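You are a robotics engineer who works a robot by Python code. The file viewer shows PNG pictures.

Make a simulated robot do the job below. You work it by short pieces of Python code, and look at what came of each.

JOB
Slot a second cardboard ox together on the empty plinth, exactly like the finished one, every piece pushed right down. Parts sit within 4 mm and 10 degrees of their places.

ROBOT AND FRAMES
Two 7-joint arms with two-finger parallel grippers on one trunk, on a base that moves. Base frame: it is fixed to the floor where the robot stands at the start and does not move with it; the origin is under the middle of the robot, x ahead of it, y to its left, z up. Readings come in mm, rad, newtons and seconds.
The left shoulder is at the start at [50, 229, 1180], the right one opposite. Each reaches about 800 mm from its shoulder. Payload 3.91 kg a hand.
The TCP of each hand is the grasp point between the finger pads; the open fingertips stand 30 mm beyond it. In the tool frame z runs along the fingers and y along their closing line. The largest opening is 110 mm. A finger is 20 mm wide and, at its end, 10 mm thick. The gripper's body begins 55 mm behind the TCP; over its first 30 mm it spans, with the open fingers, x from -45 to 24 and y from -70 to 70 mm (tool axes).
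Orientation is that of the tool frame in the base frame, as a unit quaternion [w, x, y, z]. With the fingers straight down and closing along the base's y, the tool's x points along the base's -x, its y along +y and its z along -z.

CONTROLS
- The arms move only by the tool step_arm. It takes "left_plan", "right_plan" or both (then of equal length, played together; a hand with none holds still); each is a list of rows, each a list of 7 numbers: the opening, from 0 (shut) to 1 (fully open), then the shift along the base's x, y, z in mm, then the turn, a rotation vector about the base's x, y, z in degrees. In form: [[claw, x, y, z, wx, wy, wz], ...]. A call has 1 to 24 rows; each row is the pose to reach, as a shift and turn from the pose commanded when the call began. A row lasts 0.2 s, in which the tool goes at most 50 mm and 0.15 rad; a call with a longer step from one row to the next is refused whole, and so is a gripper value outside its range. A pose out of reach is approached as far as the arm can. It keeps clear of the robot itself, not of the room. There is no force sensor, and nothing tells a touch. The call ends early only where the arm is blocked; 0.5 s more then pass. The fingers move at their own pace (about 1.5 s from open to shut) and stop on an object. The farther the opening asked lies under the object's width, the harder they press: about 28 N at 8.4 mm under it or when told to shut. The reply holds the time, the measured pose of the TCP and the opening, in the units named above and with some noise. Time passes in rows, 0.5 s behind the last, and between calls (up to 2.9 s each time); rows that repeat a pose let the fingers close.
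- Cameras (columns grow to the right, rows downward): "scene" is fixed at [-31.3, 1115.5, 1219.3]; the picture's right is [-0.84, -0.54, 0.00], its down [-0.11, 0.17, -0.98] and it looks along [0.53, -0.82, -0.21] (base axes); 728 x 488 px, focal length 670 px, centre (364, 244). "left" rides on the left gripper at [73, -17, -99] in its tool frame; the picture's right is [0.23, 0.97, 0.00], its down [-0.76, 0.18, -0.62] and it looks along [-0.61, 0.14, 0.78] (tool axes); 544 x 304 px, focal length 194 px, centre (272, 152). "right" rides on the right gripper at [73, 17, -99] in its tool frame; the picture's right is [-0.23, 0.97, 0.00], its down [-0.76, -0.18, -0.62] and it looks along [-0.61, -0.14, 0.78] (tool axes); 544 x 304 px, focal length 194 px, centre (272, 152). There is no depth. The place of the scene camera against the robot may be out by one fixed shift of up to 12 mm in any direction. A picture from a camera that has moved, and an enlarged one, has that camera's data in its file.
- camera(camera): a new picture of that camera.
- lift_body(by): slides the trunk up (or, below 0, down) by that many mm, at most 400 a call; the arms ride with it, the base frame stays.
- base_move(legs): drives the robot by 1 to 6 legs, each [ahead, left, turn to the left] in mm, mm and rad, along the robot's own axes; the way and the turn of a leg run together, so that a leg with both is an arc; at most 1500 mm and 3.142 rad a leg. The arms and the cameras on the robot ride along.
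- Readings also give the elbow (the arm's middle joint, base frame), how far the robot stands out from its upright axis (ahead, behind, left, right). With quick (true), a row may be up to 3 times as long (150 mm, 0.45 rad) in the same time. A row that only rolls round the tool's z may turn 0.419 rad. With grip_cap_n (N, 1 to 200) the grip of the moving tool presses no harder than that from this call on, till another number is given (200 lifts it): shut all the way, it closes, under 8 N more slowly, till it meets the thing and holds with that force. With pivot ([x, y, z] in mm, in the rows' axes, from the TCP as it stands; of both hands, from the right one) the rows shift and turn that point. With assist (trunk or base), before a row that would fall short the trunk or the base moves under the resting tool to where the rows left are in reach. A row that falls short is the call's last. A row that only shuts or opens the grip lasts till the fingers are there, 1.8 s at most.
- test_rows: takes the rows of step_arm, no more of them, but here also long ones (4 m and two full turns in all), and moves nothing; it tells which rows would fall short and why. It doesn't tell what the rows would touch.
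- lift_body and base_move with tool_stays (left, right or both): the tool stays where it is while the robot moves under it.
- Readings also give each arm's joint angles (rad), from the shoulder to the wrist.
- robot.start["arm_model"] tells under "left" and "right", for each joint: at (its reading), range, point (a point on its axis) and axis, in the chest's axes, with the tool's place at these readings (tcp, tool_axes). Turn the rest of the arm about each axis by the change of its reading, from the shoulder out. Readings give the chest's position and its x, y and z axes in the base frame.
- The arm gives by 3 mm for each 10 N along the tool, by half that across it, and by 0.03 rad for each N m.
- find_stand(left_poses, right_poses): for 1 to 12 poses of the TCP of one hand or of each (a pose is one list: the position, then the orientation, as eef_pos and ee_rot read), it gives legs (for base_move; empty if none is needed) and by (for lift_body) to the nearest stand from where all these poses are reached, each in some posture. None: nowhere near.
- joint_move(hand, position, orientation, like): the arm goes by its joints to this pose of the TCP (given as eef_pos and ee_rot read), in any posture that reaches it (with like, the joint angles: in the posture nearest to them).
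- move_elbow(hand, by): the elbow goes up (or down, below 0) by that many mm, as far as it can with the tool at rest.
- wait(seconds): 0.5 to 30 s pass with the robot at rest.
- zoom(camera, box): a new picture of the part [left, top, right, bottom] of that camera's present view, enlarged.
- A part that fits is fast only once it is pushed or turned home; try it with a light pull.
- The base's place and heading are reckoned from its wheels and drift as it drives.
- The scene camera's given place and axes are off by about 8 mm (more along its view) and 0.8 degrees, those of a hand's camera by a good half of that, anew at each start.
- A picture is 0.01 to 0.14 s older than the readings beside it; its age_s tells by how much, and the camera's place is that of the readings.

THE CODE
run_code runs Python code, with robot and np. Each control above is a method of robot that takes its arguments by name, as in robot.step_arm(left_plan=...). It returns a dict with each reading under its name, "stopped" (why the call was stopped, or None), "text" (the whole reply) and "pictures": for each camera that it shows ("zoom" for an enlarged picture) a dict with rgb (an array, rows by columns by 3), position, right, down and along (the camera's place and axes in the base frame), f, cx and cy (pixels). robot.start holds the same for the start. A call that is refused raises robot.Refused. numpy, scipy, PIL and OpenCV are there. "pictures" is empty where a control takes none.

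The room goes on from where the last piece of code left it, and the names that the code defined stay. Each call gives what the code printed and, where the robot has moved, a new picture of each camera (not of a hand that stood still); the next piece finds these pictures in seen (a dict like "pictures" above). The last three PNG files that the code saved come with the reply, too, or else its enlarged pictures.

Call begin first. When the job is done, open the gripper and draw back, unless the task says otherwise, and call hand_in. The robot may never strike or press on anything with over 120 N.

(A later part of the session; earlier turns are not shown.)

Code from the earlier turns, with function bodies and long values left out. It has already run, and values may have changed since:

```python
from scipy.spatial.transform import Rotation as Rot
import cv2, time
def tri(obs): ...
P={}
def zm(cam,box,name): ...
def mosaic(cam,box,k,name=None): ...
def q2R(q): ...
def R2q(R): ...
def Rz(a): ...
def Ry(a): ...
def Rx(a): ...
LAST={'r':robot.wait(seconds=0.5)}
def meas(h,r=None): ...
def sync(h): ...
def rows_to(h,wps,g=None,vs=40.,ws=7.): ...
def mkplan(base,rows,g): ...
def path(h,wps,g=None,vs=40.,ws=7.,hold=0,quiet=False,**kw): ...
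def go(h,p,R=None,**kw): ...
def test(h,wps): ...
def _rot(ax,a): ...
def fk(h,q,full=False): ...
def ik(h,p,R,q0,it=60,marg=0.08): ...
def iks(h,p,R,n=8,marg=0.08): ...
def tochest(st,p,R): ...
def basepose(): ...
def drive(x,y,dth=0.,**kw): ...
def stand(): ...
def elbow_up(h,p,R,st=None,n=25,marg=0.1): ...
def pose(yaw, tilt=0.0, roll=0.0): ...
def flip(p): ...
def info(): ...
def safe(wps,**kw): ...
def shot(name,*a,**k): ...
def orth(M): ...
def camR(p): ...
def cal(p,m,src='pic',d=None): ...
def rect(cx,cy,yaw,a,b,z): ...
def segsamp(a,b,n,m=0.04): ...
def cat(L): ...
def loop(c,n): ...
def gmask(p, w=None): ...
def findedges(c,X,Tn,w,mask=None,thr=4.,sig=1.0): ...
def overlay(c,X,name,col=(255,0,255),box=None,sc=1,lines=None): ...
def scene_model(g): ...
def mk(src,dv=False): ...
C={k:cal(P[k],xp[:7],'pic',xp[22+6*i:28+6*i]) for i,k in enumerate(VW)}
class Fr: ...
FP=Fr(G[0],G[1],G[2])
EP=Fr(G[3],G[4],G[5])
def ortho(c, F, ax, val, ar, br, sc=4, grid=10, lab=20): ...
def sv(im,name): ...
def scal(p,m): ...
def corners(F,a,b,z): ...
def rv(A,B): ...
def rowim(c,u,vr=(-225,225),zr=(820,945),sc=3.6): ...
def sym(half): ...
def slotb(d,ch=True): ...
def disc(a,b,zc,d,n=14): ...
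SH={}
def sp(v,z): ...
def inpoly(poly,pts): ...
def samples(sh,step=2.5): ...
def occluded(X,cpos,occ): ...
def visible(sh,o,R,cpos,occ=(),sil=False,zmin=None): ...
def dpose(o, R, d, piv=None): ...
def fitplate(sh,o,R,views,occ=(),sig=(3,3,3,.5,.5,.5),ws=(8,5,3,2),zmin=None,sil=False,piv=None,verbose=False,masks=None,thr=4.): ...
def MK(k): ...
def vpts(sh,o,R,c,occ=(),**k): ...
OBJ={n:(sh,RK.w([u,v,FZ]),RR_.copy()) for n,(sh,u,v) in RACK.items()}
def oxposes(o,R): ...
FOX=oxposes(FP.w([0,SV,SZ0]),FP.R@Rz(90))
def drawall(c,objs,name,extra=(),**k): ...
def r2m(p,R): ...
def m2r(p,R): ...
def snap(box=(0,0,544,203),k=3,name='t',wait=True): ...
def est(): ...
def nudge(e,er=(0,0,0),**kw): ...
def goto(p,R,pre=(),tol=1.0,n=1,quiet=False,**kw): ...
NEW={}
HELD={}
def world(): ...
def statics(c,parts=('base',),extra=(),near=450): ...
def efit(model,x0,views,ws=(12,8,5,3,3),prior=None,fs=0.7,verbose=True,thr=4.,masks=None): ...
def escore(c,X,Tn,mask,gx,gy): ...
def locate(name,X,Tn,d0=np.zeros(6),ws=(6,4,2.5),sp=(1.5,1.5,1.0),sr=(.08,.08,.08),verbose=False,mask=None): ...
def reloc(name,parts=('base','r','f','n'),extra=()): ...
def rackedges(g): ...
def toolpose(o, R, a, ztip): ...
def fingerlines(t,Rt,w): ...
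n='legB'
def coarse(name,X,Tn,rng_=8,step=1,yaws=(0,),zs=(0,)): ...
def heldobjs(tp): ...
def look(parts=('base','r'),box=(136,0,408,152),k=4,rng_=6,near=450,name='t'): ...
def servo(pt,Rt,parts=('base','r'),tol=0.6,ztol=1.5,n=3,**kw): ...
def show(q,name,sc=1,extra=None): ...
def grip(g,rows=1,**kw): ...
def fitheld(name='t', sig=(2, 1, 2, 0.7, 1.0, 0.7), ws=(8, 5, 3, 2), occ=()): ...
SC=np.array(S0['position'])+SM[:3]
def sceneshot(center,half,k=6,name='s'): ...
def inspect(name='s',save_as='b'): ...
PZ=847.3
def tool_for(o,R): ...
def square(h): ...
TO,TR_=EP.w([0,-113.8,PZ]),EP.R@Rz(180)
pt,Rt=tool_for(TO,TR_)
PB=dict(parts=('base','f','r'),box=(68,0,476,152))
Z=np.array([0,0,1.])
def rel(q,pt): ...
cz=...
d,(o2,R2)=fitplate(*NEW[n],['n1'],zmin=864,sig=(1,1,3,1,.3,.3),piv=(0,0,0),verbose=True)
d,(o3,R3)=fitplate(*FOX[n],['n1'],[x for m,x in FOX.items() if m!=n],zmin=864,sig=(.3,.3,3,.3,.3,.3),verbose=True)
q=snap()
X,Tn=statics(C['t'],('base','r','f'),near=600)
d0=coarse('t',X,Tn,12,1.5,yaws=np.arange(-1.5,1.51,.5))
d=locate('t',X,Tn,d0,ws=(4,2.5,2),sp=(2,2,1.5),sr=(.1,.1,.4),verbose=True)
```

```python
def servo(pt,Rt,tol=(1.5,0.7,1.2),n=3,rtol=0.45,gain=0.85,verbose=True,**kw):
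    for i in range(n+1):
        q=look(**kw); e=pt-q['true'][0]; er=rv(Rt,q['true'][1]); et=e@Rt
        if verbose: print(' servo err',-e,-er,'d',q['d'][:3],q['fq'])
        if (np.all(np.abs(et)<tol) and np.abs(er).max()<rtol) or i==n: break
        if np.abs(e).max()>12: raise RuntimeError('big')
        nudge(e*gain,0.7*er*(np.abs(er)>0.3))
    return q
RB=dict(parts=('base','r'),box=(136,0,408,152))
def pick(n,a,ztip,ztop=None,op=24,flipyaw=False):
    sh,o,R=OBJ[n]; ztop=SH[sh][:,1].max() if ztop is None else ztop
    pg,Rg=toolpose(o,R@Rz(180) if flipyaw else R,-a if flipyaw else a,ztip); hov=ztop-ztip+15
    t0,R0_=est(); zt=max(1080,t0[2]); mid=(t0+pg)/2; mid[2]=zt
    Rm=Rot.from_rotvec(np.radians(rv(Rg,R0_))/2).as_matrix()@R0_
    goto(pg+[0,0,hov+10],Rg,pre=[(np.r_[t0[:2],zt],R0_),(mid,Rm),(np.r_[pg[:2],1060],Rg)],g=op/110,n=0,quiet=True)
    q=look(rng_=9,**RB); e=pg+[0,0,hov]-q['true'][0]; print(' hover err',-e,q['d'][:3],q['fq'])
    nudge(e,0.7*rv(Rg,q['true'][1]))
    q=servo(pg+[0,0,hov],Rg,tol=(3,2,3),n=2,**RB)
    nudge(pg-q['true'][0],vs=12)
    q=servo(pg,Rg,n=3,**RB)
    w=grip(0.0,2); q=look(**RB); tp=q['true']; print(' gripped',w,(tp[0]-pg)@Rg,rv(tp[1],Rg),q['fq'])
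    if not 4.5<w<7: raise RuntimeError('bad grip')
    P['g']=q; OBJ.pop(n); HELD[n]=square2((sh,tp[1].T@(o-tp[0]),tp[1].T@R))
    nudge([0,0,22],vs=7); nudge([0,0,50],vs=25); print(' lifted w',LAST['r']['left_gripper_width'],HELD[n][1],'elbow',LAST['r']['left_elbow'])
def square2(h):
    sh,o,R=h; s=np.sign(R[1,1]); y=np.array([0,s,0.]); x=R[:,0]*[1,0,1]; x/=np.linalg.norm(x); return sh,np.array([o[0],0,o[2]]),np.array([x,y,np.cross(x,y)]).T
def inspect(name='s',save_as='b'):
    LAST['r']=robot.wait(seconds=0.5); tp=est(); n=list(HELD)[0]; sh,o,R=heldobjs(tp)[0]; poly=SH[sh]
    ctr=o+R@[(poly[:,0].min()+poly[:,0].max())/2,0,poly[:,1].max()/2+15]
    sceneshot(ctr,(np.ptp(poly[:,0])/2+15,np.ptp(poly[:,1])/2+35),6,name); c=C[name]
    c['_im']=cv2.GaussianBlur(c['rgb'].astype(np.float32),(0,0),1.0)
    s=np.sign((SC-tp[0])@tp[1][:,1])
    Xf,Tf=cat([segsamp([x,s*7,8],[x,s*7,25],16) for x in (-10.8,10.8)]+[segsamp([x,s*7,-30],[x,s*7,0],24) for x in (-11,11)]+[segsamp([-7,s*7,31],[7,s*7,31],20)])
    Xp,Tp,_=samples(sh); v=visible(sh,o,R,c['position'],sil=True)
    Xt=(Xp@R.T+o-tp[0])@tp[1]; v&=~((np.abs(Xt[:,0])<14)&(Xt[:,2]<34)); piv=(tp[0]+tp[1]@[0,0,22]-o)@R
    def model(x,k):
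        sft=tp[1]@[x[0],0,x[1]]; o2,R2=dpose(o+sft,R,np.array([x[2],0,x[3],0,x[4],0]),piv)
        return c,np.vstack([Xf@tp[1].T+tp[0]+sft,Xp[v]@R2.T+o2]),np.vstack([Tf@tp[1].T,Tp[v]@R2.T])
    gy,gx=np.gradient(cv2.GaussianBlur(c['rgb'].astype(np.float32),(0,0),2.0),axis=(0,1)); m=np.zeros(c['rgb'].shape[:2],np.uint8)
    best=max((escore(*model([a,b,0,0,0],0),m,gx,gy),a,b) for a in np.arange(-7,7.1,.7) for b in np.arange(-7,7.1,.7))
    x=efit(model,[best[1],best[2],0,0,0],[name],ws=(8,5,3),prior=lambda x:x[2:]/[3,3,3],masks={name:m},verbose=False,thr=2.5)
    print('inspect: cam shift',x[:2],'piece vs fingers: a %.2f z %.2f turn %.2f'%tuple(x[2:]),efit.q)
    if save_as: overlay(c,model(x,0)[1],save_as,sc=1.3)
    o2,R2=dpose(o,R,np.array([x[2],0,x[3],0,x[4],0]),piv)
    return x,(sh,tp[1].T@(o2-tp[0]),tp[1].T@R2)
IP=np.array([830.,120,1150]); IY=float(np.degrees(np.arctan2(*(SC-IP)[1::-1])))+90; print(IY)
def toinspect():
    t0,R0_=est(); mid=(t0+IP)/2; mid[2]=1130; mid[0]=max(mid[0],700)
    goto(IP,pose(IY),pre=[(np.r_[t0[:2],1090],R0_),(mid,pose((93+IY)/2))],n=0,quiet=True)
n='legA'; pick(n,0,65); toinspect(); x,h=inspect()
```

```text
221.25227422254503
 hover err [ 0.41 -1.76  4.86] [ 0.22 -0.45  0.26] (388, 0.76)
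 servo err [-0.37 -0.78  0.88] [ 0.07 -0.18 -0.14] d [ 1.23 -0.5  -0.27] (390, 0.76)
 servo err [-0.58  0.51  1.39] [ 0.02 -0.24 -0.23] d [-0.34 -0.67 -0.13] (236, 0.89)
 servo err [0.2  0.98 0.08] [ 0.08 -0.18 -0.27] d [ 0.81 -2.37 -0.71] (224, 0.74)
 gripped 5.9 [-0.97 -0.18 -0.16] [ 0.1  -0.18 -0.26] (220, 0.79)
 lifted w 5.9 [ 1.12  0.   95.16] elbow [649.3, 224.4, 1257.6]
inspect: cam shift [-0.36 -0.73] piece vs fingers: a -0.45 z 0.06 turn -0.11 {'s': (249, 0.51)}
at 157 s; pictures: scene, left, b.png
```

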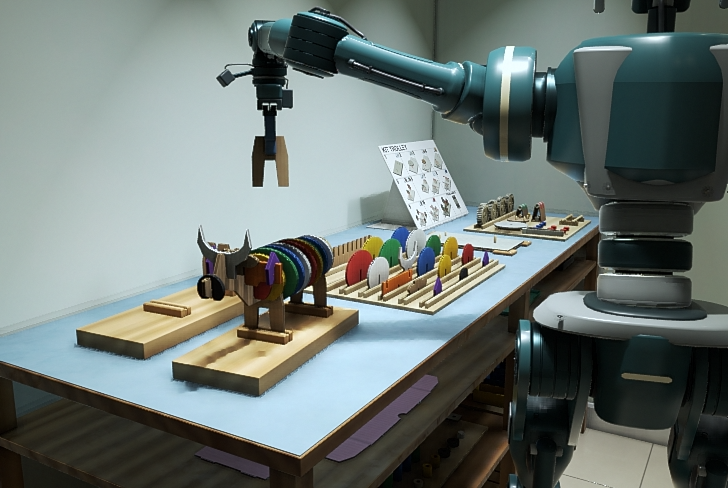

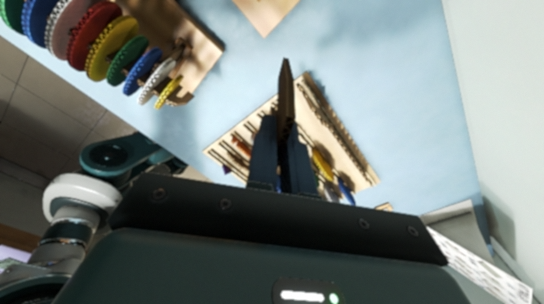

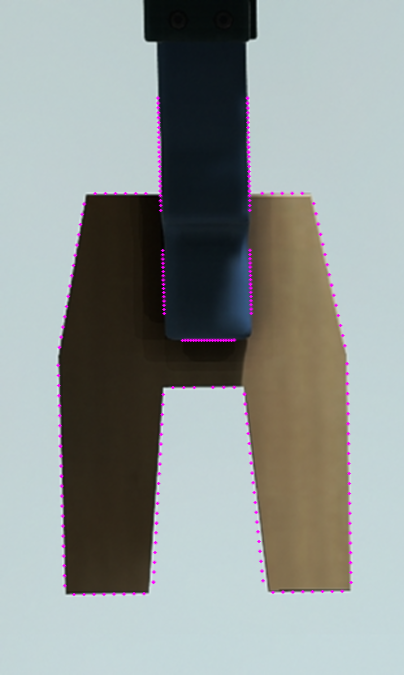

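```python
HELD[n]=square2(h)
TO,TR_=EP.w([0,33.3,PZ]),EP.R@Rz(180)
pt,Rt=tool_for(TO,TR_); print(pt,rv(Rt,pose(187.36)))
PB=dict(parts=('base','f','n'),box=(0,0,544,152),k=4)
def herr(q,TO,TR_,lp=(0,0,0)):
    sh,o,R=heldobjs(q['true'])[0]; return ((o+R@np.array(lp,float))-(TO+TR_@np.array(lp,float)))@EP.R, rv(R,TR_)@EP.R
def servo_held(TO,TR_,h,lp=(0,0,0),tol=(.5,.6,1.5),n=4,rtol=0.6,**kw):
    for i in range(n+1):
        q=look(**kw); e,er=herr(q,TO,TR_,lp); e=e-[0,0,h]; print(' held err',e,er,'d',q['d'][:3],q['fq'])
        if (np.all(np.abs(e)<tol) and np.abs(er).max()<rtol) or i==n: break
        if np.abs(e).max()>12: raise RuntimeError('big')
        drot=-0.7*EP.R@(er*(np.abs(er)>0.4)); sh,o,R=heldobjs(q['true'])[0]; lever=o+R@np.array(lp,float)-q['true'][0]
        nudge(-0.85*EP.R@e-np.cross(np.radians(drot),lever),drot)
    return q
goto(pt+[0,0,30],Rt,pre=[(pt+[0,0,170],Rt)],n=0)
q=look(**PB); e,er=herr(q,TO,TR_); print(e,er); nudge(-EP.R@(e-[0,0,18]),vs=8)
q=servo_held(TO,TR_,18,**PB); e,er=herr(q,TO,TR_)
nudge(-EP.R@(e*[.7,.7,1]-[0,0,8.5]),vs=3)
q=look(**PB); print('after',herr(q,TO,TR_),q['d'][:3])
q2=snap((240,35,330,135),6,'t2'); sv(q2['rgb'],'a'); sceneshot(EP.w([0,33,880]),(70,55)); overlay(C['s'],vpts(*heldobjs(q['true'])[0],C['s']),'b',sc=1.5)
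```

```text
[873.49 357.99 942.41] [ 0.   -0.02  0.  ]
at [874.83 358.95 973.48] err [1.34 0.96 1.07] [ 0.33  0.02 -0.04] elbow z 1215.6 q [1.555, 2.15, -1.819, 0.827, -1.391, 1.384, 0.038]
[ 1.76  0.78 30.04] [ 0.27 -0.03  0.02]
 held err [-0.68 -0.63 -0.87] [0.33 0.15 0.01] d [ 1.38 -0.93  0.43] (146, 0.47)
 held err [-0.72 -0.43 -0.84] [0.35 0.15 0.02] d [ 1.32 -0.88  0.37] (146, 0.46)
 held err [0.21 0.89 0.05] [ 0.38 -0.01 -0.08] d [ 0.88 -0.96 -0.69] (151, 0.46)
 held err [-0.42  0.47 -0.14] [ 0.37  0.01 -0.07] d [ 0.84 -1.03 -0.68] (156, 0.61)
after (array([-0.58,  0.18,  7.87]), array([ 0.66, -0.17, -0.06])) [-1.05 -0.44 -0.72]
at 166 s; pictures: scene, left, a.png, b.png
```

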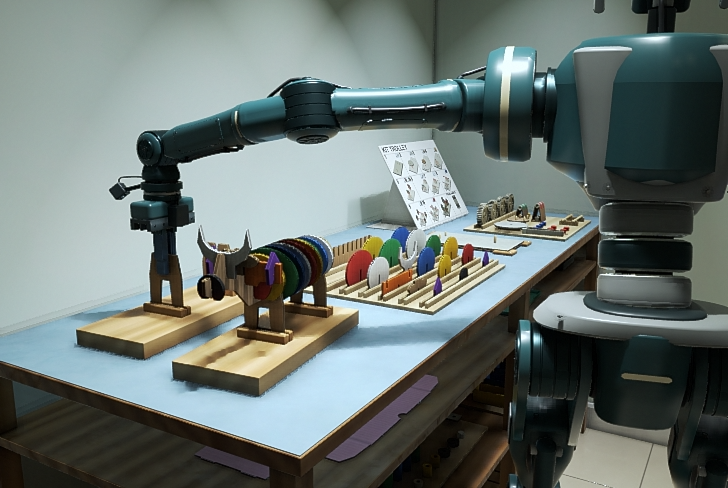

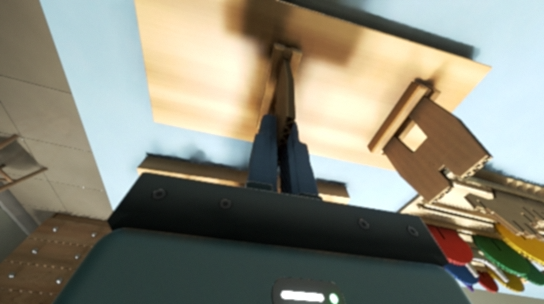

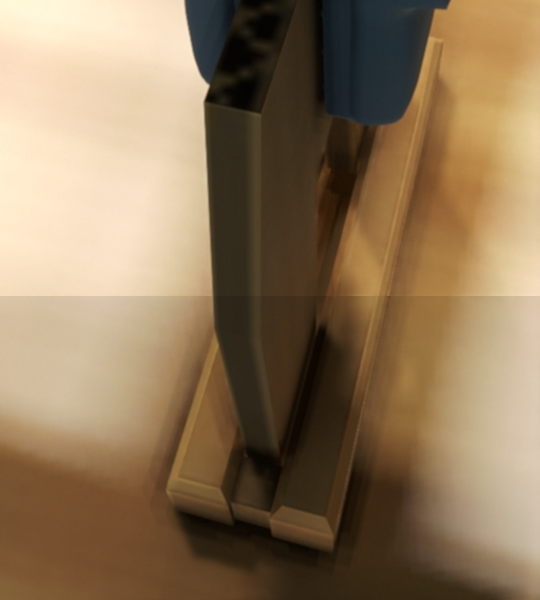

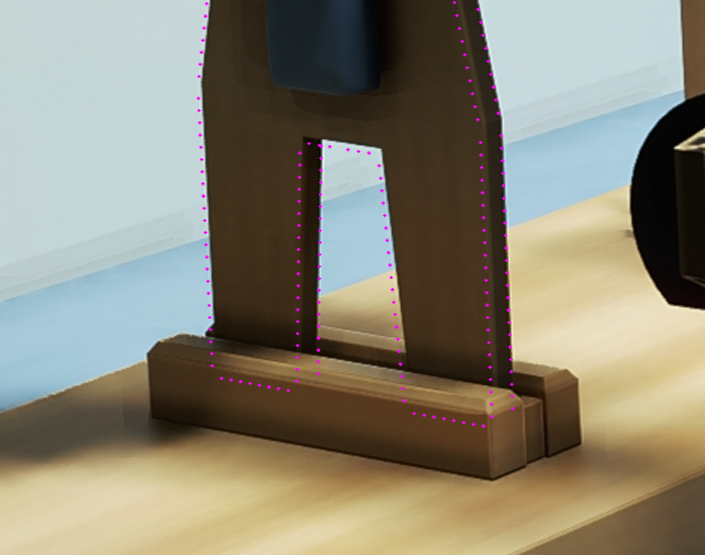

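```python
nudge(-6*Z,vs=2); q=look(**PB); print(herr(q,TO,TR_),q['d'][:3])
nudge(-7*Z,vs=2); q=look(**PB); print(herr(q,TO,TR_),q['d'][:3])
nudge(4*Z,vs=2); print(grip(16/110)); NEW[n]=(HELD[n][0],TO.copy(),TR_.copy()); HELD.clear()
nudge(45*Z,vs=12); nudge(30*Z,g=1.0)
goto(EP.w([-10,-55,1030]),pose(187.4,-12),n=0); q=look(parts=('base',),box=(68,0,476,152),k=4,name='n2'); print(q['d'],q['fq'])
ex=[]
for m in ('legB','legA'):
    d,(o2,R2)=fitplate(*NEW[m],['n2'],zmin=864,sig=(1,.3,2,2,.3,.3),piv=(0,0,5),ws=(10,6,3,2),verbose=True); print(m,d,'slot',EP.l(o2+R2@[0,0,95])); ex.append(vpts('leg',o2,R2,C['n2'],zmin=864))
show(q,'a',extra=np.vstack(ex))
sceneshot(EP.w([0,33,900]),(70,70)); 
d,(o2,R2)=fitplate(*NEW['legA'],['s'],zmin=866,sig=(1,1,2,2,.3,.3),piv=(0,0,5),verbose=True); print(d,EP.l(o2))
```

```text
(array([-0.44, -0.43,  2.21]), array([ 0.38,  0.  , -0.02])) [ 0.6  -0.03 -0.69]
(array([-0.45,  0.29, -0.19]), array([ 0.47, -0.23, -0.05])) [-0.14 -0.97 -0.54]
15.5
at [ 874.41  269.57 1029.34] err [-1.93  0.25 -0.66] [ 0.11  0.05 -0.15] elbow z 1246.5 q [1.456, 2.302, -1.604, 1.375, -1.567, 1.283, 0.464]
[ 1.21 -0.07  1.01  0.03 -0.02  0.03] (153, 0.18)
{'n2': (171, 0.39)}
legB [ 0.1   0.14 -0.08  0.12  0.14  0.03] slot [  -0.31 -113.75  942.22]
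{'n2': (132, 0.69)}
legA [ 0.32 -0.03  1.02  0.37 -0.16  0.42] slot [ -0.08  33.91 943.32]
{'s': (182, 0.26)}
[-0.05  1.04  0.12  0.27 -0.06 -0.48] [  0.04  32.23 847.42]
at 175 s; pictures: scene, left, a.png
```

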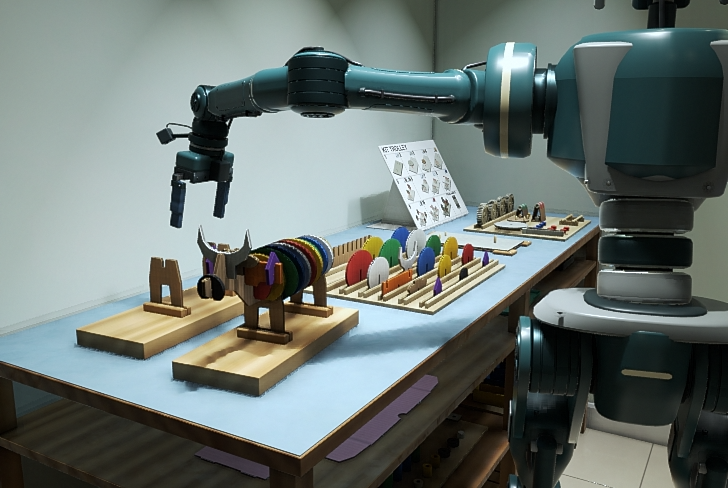

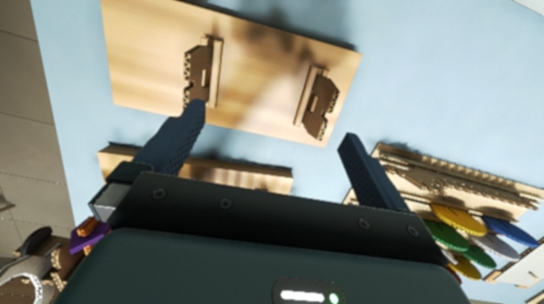

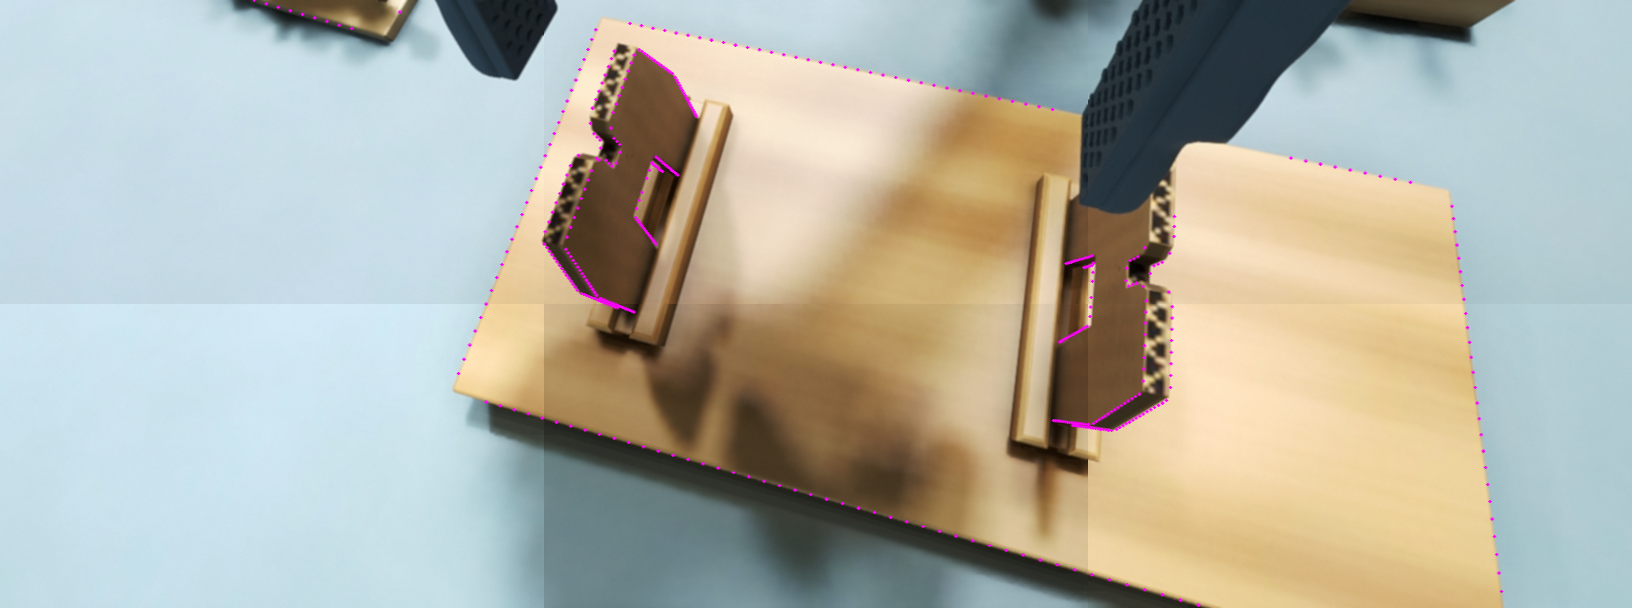

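```python
po=SH['spine']; cr_=po[:,0]*np.roll(po[:,1],-1)-np.roll(po[:,0],-1)*po[:,1]; print('centroid a',((po[:,0]+np.roll(po[:,0],-1))*cr_).sum()/(3*cr_.sum()))
n='spine'; pick(n,31.5,25,ztop=61)
t0,R0_=est()
goto([850,40,1130],pose(45),pre=[(np.r_[t0[:2],1100],R0_)],n=0,vs=30,ws=5)
x,h=inspect(save_as=None); sv(cv2.resize(overlay(C['s'],vpts(*[(s_,est()[0]+est()[1]@([x[0],0,x[1]]+o_),est()[1]@R_) for s_,o_,R_ in [h]][0],C['s'],sil=True),None),None,fx=1,fy=1),'b')
```

```text
centroid a 40.537434992529455
 hover err [ 4.87 -3.51  6.94] [ 0.47 -1.97 -0.11] (181, 0.72)
 servo err [-1.53  1.62  0.6 ] [-0.2  -0.08 -0.13] d [ 1.29 -1.36 -0.69] (179, 0.57)
 servo err [-1.27  1.1   1.34] [-0.18 -0.12  0.01] d [ 1.18 -1.45  0.72] (92, 0.6)
 servo err [-0.71  0.17  0.23] [-0.19 -0.12 -0.03] d [ 0.1  -1.17  1.21] (89, 0.66)
 gripped 5.6 [-0.22  0.45  1.44] [-0.18 -0.1  -0.03] (82, 0.53)
 lifted w 5.6 [31.54  0.   53.67] elbow [680.3, 107.5, 1193.0]
at [ 848.74   37.75 1129.08] err [-1.26 -2.25 -0.92] [-0.07  0.08 -0.02] elbow z 1250.0 q [1.344, 1.868, -1.114, 1.431, -1.538, 1.815, -1.522]
inspect: cam shift [-0.06 -0.21] piece vs fingers: a -0.24 z -0.59 turn 0.04 {'s': (525, 0.63)}
at 191 s; pictures: scene, left, b.png
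```

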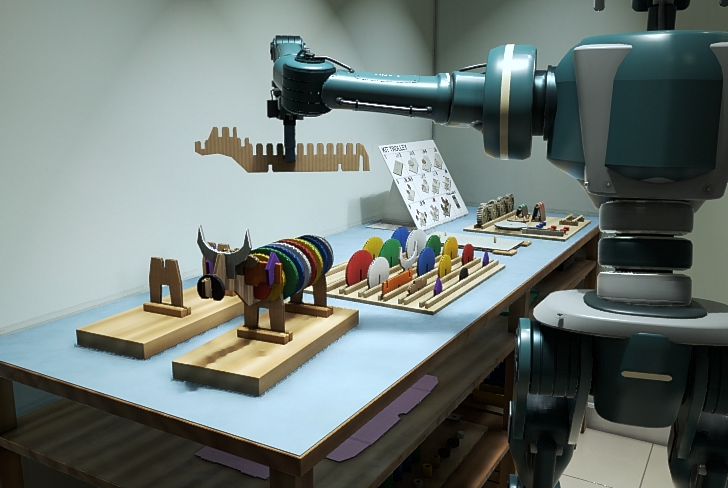

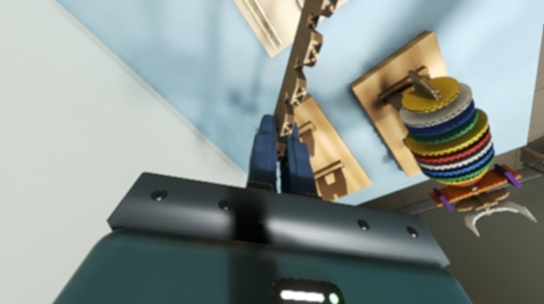

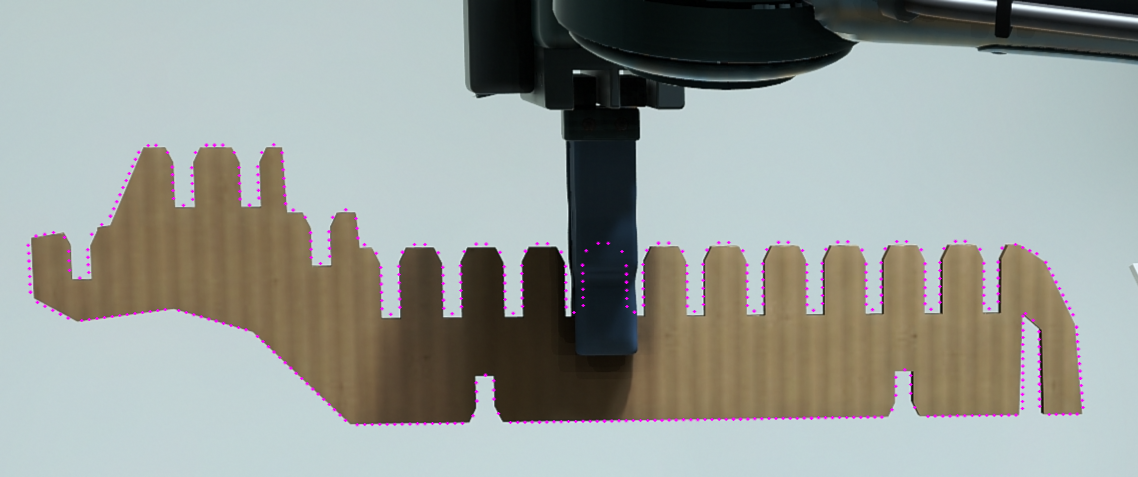

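```python
HELD[n]=square2(h); SZ0=915.3
TO,TR_=EP.w([-0.1,-40.1,SZ0]),EP.R@Rz(90)
pt,Rt=tool_for(TO,TR_); print(pt,rv(Rt,pose(97.36)))
goto(pt+[0,0,55],Rt,pre=[([860,100,1130],pose(97)),(pt+[0,0,150],Rt)],n=1,vs=30,ws=5)
q=look(**PB); e,er=herr(q,TO,TR_); print(e,er,q['d'],q['fq']); nudge(-EP.R@(e-[0,0,38]),-EP.R@er,vs=8)
q=servo_held(TO,TR_,38,tol=(.8,.8,2),rtol=0.35,n=2,**PB)
show(q,'a',sc=.7,extra=vpts(*heldobjs(q['true'])[0],C['t']))
sceneshot(EP.w([0,33,950]),(70,55)); overlay(C['s'],np.vstack([vpts(*heldobjs(q['true'])[0],C['s']),vpts(*NEW['legA'],C['s'])]),'b',sc=1.5)
```

```text
[880.15 317.05 969.45] [-0.15 -0.02  0.  ]
at [ 880.82  316.73 1023.57] err [ 0.67 -0.32 -0.88] [-0.04 -0.05  0.3 ] elbow z 1226.8 q [1.538, 2.162, -1.621, 0.965, -1.51, 1.513, -1.386]
[ 1.07 -0.84 52.98] [ 0.01 -0.19  0.25] [ 0.42 -0.45 -1.8   0.07 -0.1  -0.07] (449, 0.43)
 held err [ 0.29  0.24 -1.14] [-0.2   0.28 -0.2 ] d [ 0.64 -0.21  0.08] (393, 0.5)
at 198 s; pictures: scene, left, a.png, b.png
```

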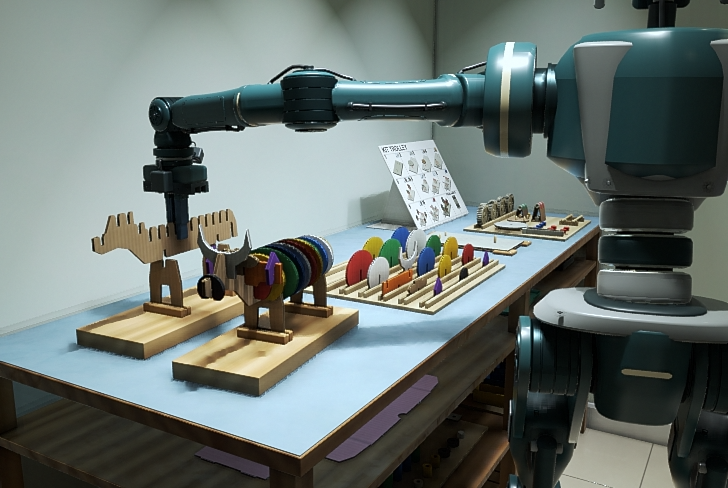

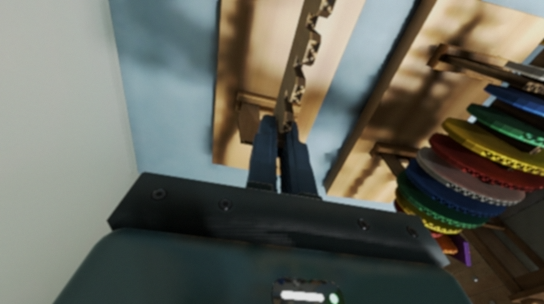

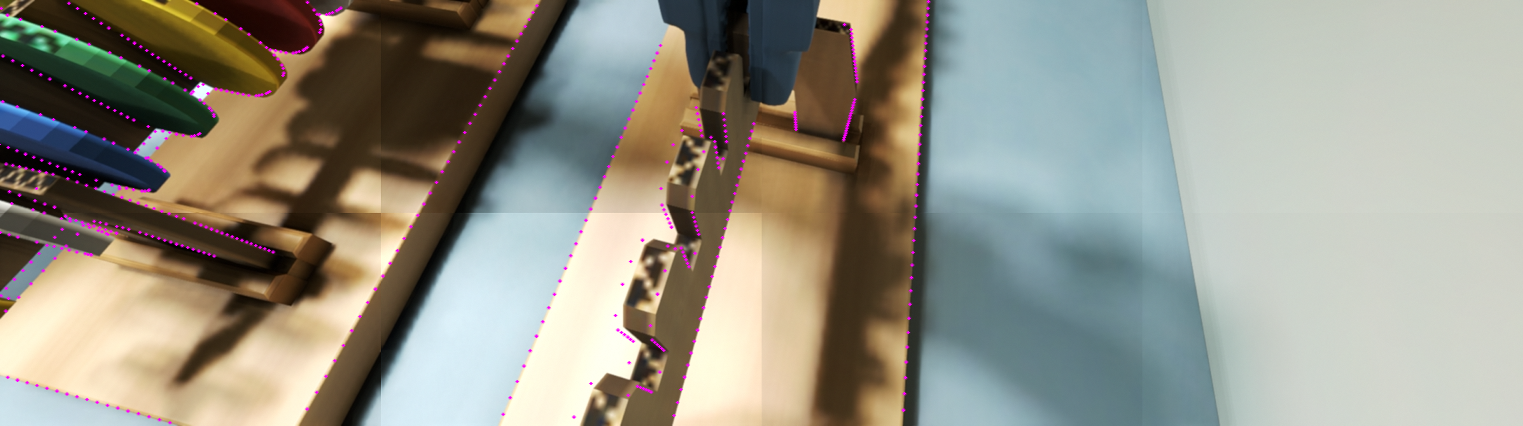

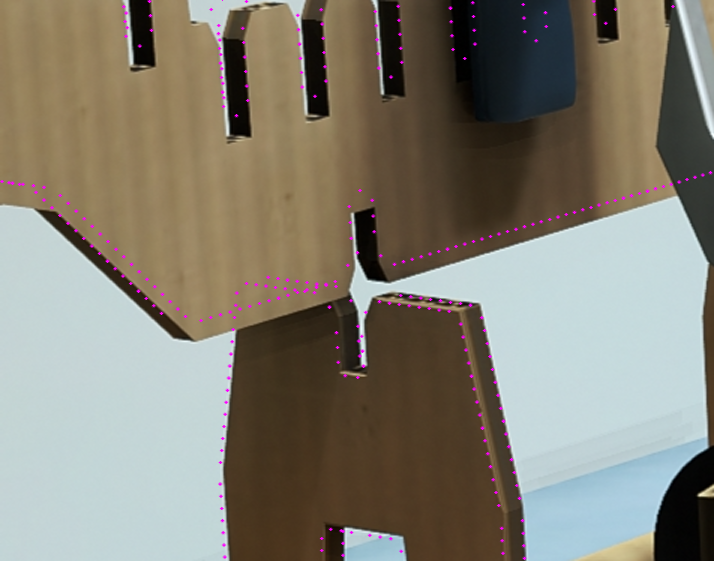

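```python
print(q['true'][0],q['pic'][0],q['tcp'][0],HELD[n][1],LAST['r']['left_gripper_width'])
sceneshot(q['true'][0]+[0,0,-30],(150,50)); 
ho=heldobjs(q['true'])[0]
d,(o2,R2)=fitplate(*ho,['s'],list(FOX.values()),sig=(3,.1,5,.1,2,.1),ws=(25,15,8,4,2),piv=(31.5,0,30),sil=True,verbose=True); print(d)
overlay(C['s'],vpts('spine',o2,R2,C['s']),'b',sc=1.3,lines=fingerlines(*q['true'],6))
d,(o3,R3)=fitplate(*ho,['t'],sig=(3,1,5,.5,2,.5),ws=(12,8,4,2),piv=(31.5,0,30),verbose=True); print(d)
overlay(C['t'],vpts('spine',o3,R3,C['t']),'a',box=(700,0,1300,608),lines=fingerlines(*q['true'],6))
```

```text
[ 880.76  317.56 1006.2 ] [ 880.12  317.77 1006.11] [ 881.   318.5 1008.3] [31.81  0.   54.23] 5.6
{'s': (307, 0.44)}
[-0.95 -0.03 -3.27 -0.1   0.46  0.1 ]
{'t': (107, 0.23)}
[ 0.52  0.08 -4.2   0.35  0.12 -0.02]
at 198 s; pictures: b.png, a.png
```

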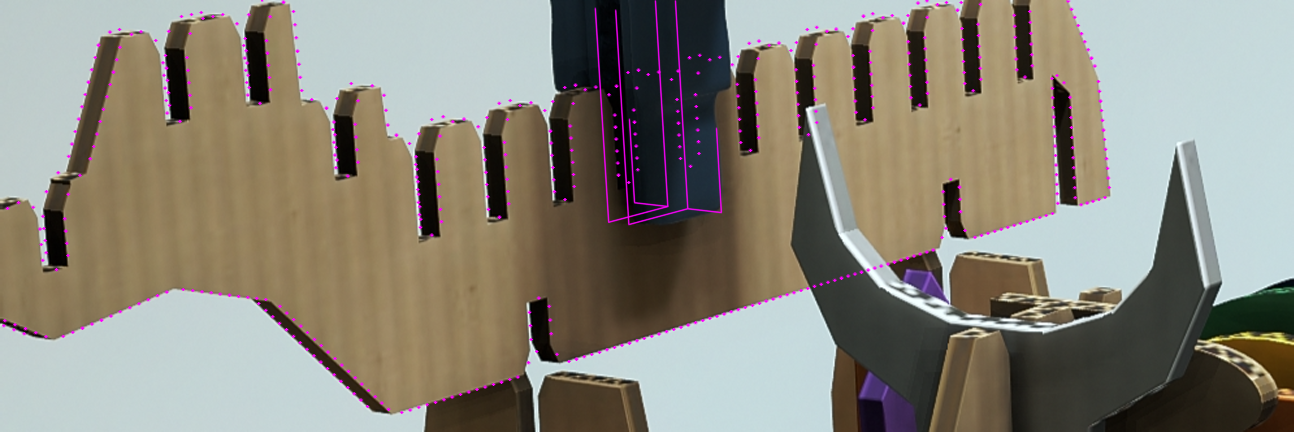

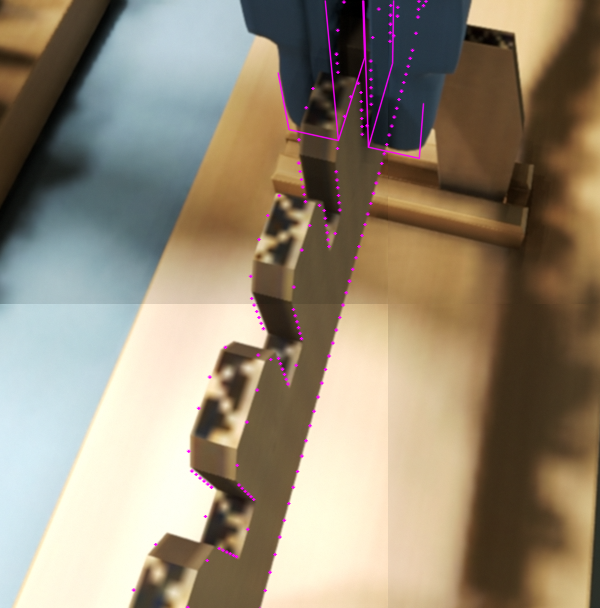

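```python
def patch(): 
    p=robot.zoom(camera='left',box=[230,20,366,96])['pictures']['zoom']; return cv2.cvtColor(p['rgb'].astype(np.uint8),cv2.COLOR_RGB2GRAY).astype(np.float32)
for i in range(2):
    LAST['r']=robot.wait(seconds=2.0); q=look(**PB); ho=heldobjs(q['true'])[0]
    d,(o3,R3)=fitplate(*ho,['t'],sig=(3,1,8,.5,2,.5),ws=(16,12,8,4,2),piv=(31.5,0,30)); print(LAST['r']['time'],d,efit.q,q['true'][0])
    sceneshot(q['true'][0]+[0,0,-30],(100,50)); d,(o2,R2)=fitplate(*ho,['s'],list(FOX.values()),sig=(3,.1,8,.1,2,.1),ws=(30,15,8,4,2),piv=(31.5,0,30),sil=True); print(d,efit.q)
overlay(C['s'],vpts('spine',o2,R2,C['s']),'b',lines=fingerlines(*q['true'],6))
```

```text
200.7 [ 0.55  0.09 -4.4   0.37  0.09 -0.02] {'t': (109, 0.22)} [ 880.71  317.6  1006.23]
[-0.8  -0.02 -3.24 -0.02  0.48  0.05] {'s': (231, 0.48)}
203.2 [ 0.55  0.09 -4.44  0.37  0.09 -0.02] {'t': (109, 0.23)} [ 880.69  317.63 1006.25]
[-0.81 -0.02 -3.29 -0.03  0.47  0.05] {'s': (231, 0.48)}
at 203 s; pictures: scene, b.png
```

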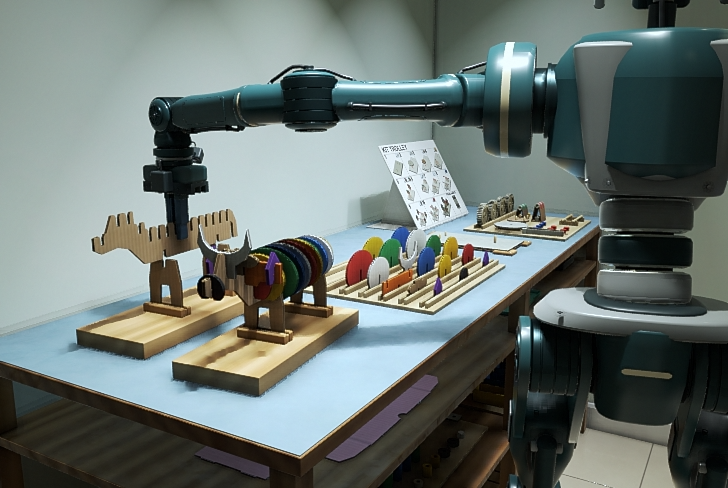

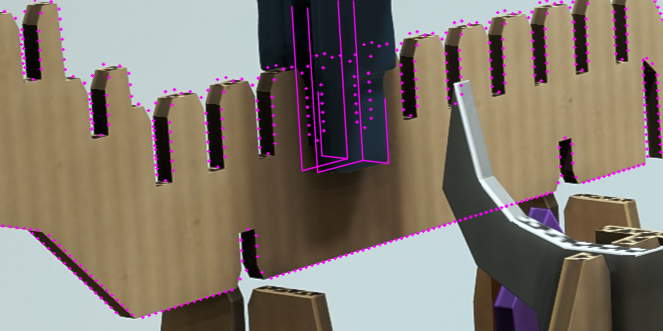

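```python
g=P['g']['rgb'][:,250:750]; t_=P['t']['rgb'][:,794:1294]
sv(np.hstack([g,t_]),'a'); print(P['g']['cx'],P['t']['cx'])
```

```text
543.9299330242143 1087.8598660484286
at 203 s; pictures: a.png
```

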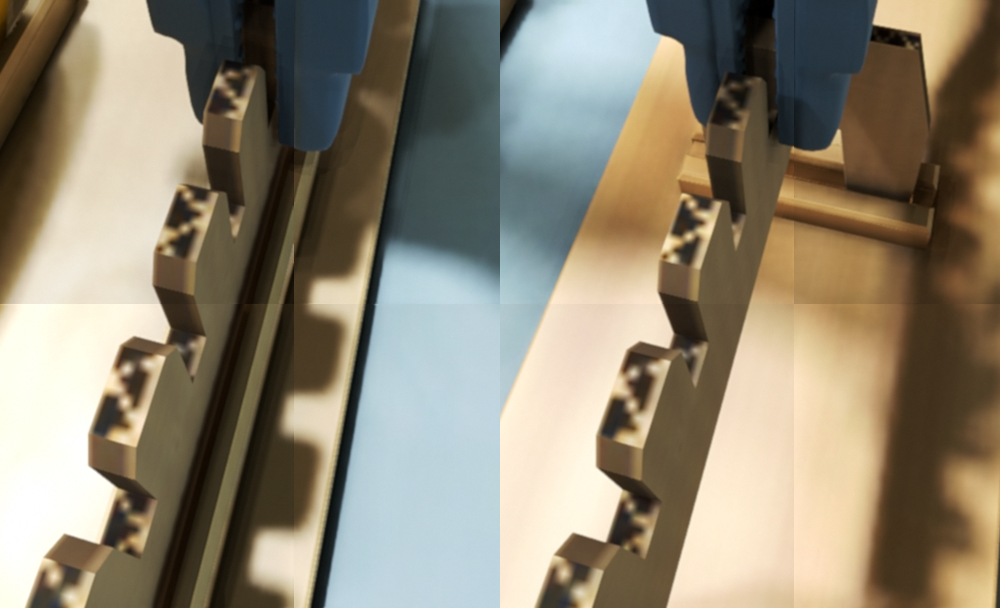

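```python
o2,R2=dpose(ho[1],ho[2],np.array([-0.1,0,-3.5,0,0.35,0]),(31.5,0,30)); tp=q['true']
HELD[n]=square2(('spine',tp[1].T@(o2-tp[0]),tp[1].T@R2))
def joints(q): return [herr(q,TO,TR_,(a,0,0))[0] for a in (-73.5,73.5)]
e,er=herr(q,TO,TR_); print(e,er); nudge(-EP.R@(e-[0,0,22]),-0.7*EP.R@er,vs=4)
q=servo_held(TO,TR_,22,tol=(.8,.8,2),rtol=0.4,n=3,**PB); print(joints(q))
e,er=herr(q,TO,TR_); cz=12; nudge(-EP.R@(e*[.7,.7,1]-[0,0,cz]),vs=2.5)
q=look(**PB); print('cmd',cz,joints(q),q['d'][:3],q['w'])
sceneshot(q['true'][0]+[0,0,-30],(130,50)); overlay(C['s'],vpts(*heldobjs(q['true'])[0],C['s']),'b',sc=1.3)
```

```text
[ 0.21  0.03 33.61] [-0.54  0.28 -0.2 ]
 held err [ 1.81 -0.15 -0.54] [-0.32 -0.18 -0.19] d [-0.53  0.27 -1.29] (315, 0.44)
 held err [-0.4  -0.15 -0.75] [-0.31 -0.14 -0.22] d [ 0.47  0.44 -1.35] (319, 0.42)
[array([-0.69, -0.15, 21.65]), array([-0.12, -0.15, 20.86])]
cmd 12 [array([-0.54,  0.03, 12.18]), array([-0.09,  0.03, 11.41])] [ 1.59  0.22 -1.19] 5.6
at 207 s; pictures: scene, left, b.png
```

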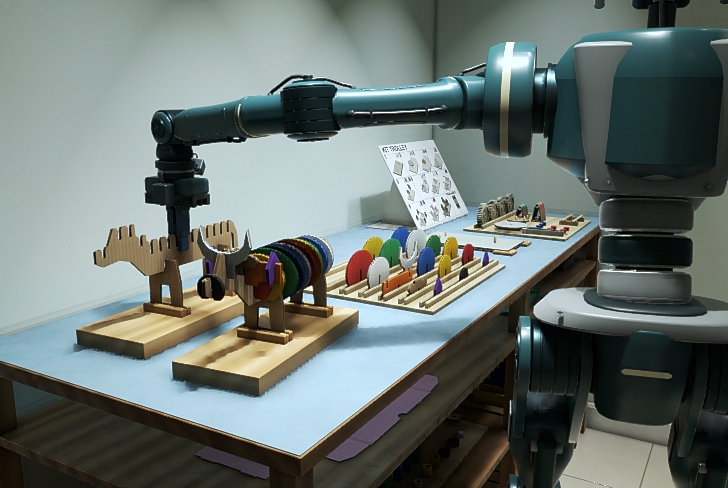

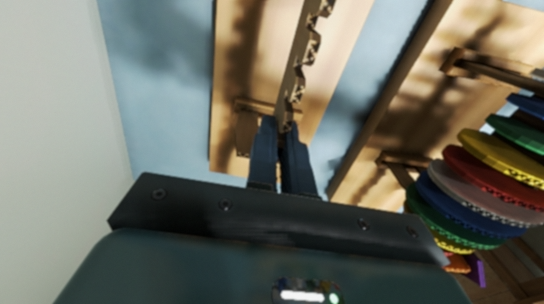

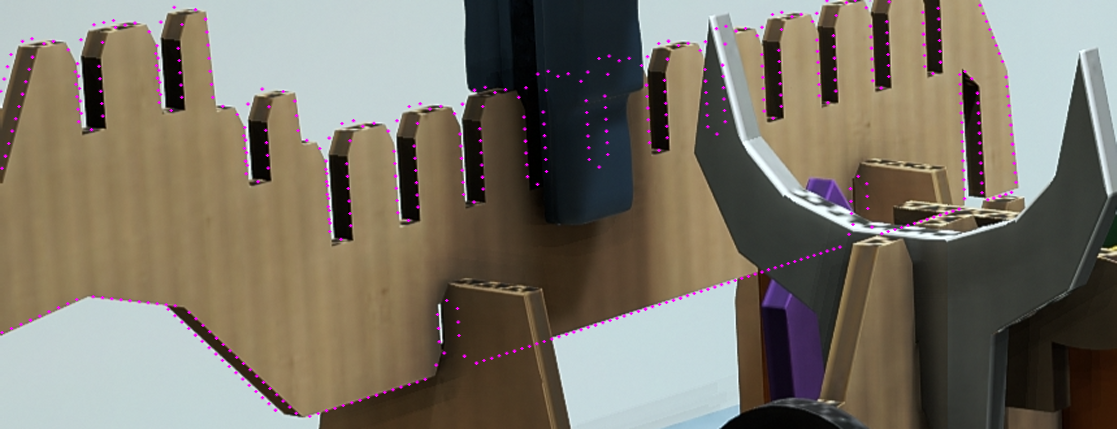

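```python
for dz in (-5,-4,-3,-3,-3):
    nudge(dz*Z,vs=2); cz+=dz
    q=look(**PB); d,_=fitplate(*heldobjs(q['true'])[0],['t'],sig=(3,1,8,.5,2,.5),ws=(12,8,4,2),piv=(31.5,0,30)); print('cmd',cz,joints(q),q['d'][:3],q['w'],'in hand',d[[0,2,4]])
sceneshot(q['true'][0]+[0,0,-30],(130,50)); overlay(C['s'],vpts('spine',TO,TR_,C['s']),'b',sc=1.3)
```

```text
cmd 7 [array([-0.71, -0.07,  6.98]), array([-0.06, -0.08,  6.14])] [ 0.29 -0.64 -0.35] 5.6 in hand [ 0.93 -1.55 -0.57]
cmd 3 [array([-0.87,  0.36,  3.41]), array([-0.25,  0.36,  2.6 ])] [ 0.09  0.47 -0.18] 5.6 in hand [ 0.93 -1.5  -0.57]
cmd 0 [array([-0.97,  0.54,  0.99]), array([-0.36,  0.53,  0.44])] [ 0.27 -0.6  -1.02] 5.6 in hand [ 0.93 -1.54 -0.57]
cmd -3 [array([-1.  ,  0.08,  0.3 ]), array([-0.44,  0.08,  0.27])] [ 1.42  0.08 -0.94] 5.6 in hand [ 0.67 -1.15 -0.29]
cmd -6 [array([-0.77, -0.34,  0.21]), array([-0.33, -0.34,  0.19])] [ 1.46  0.15 -1.02] 5.6 in hand [ 0.71 -1.14 -0.37]
at 213 s; pictures: scene, left, b.png
```

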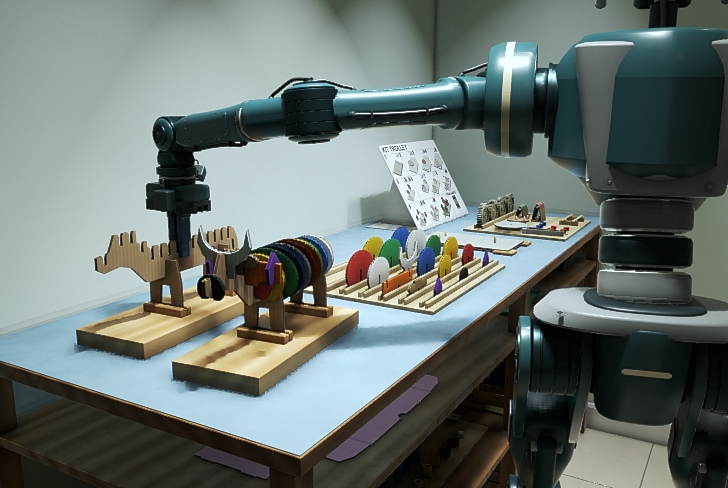

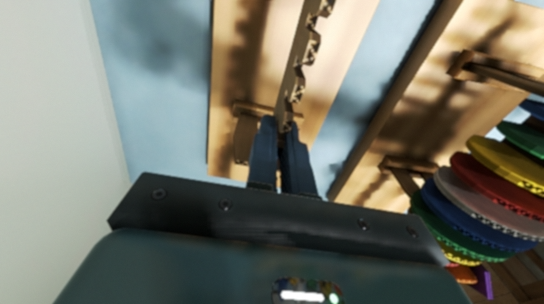

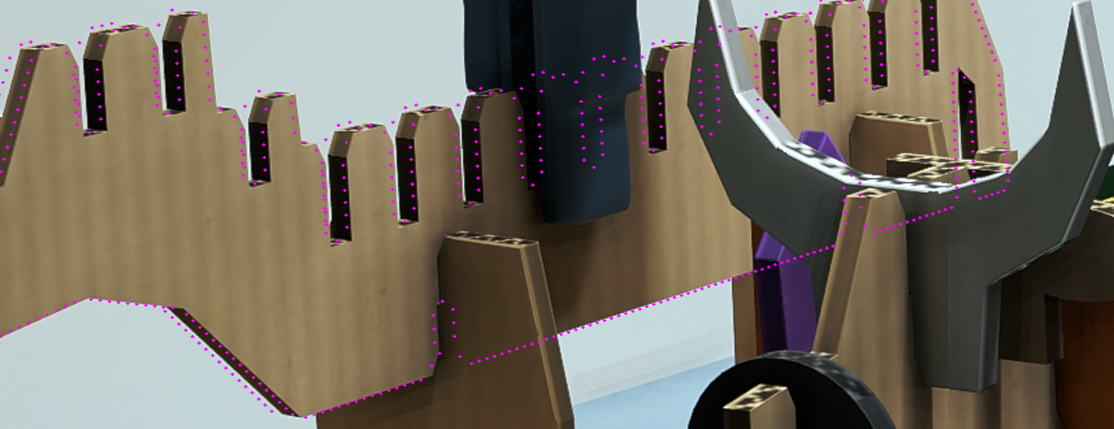

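```python
for dz in (6,3,-8):
    nudge(dz*Z,vs=2); cz+=dz
    q=look(**PB); print('cmd',cz,joints(q),q['d'][:3],q['w'])
nudge(4*Z,vs=2); print(grip(16/110)); NEW[n]=('spine',TO.copy(),TR_.copy()); HELD.clear()
nudge(50*Z,vs=12); nudge(50*Z,g=1.0)
goto(EP.w([-25,-25,1070]),pose(187.4,-8),n=0); q=look(parts=('base',),box=(68,0,476,152),k=4,name='n3'); print(q['d'],q['fq'])
sceneshot(EP.w([0,20,935]),(170,95))
oc=[v for k,v in world().items() if k!='n_spine']
for vs in (['n3'],['s'],['n3','s']):
    d,(o2,R2)=fitplate(*NEW['spine'],vs,oc,sig=(2,2,2,1.5,.5,.5),piv=(0,0,37),ws=(8,5,3,2),verbose=True); print(d,EP.l(o2+R2@[0,0,37]))
show(q,'a',extra=vpts('spine',o2,R2,C['n3'])); overlay(C['s'],vpts('spine',o2,R2,C['s'],oc),'b')
```

```text
cmd 0 [array([0.08, 0.15, 0.54]), array([0.39, 0.15, 0.42])] [ 0.22  1.28 -1.35] 5.6
cmd 3 [array([-0.  ,  1.35,  3.58]), array([0.5 , 1.35, 2.87])] [-0.01  1.36 -0.78] 5.6
cmd -5 [array([-0.28,  0.19,  0.29]), array([0.21, 0.18, 0.31])] [ 0.7   0.66 -0.43] 5.6
15.4
at [ 858.42  297.38 1071.13] err [0.8  0.22 1.13] [ 0.01  0.06 -0.04] elbow z 1244.9 q [1.477, 2.339, -1.473, 1.319, -1.566, 1.487, 0.367]
[-0.46 -0.04 -1.29  0.04 -0.09  0.11] (196, 0.4)
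{'n3': (547, 0.4)}
[0.43 0.48 0.01 0.2  0.16 0.09] [ -0.58 -39.67 952.31]
{'s': (460, 0.54)}
[-4.37 -3.21 -0.59 -0.3   0.14 -0.26] [  3.11 -44.47 951.71]
{'n3': (539, 0.57), 's': (454, 0.68)}
[0.05 0.51 0.69 0.05 0.06 0.03] [ -0.61 -40.05 952.99]
at 225 s; pictures: scene, left, a.png, b.png
```

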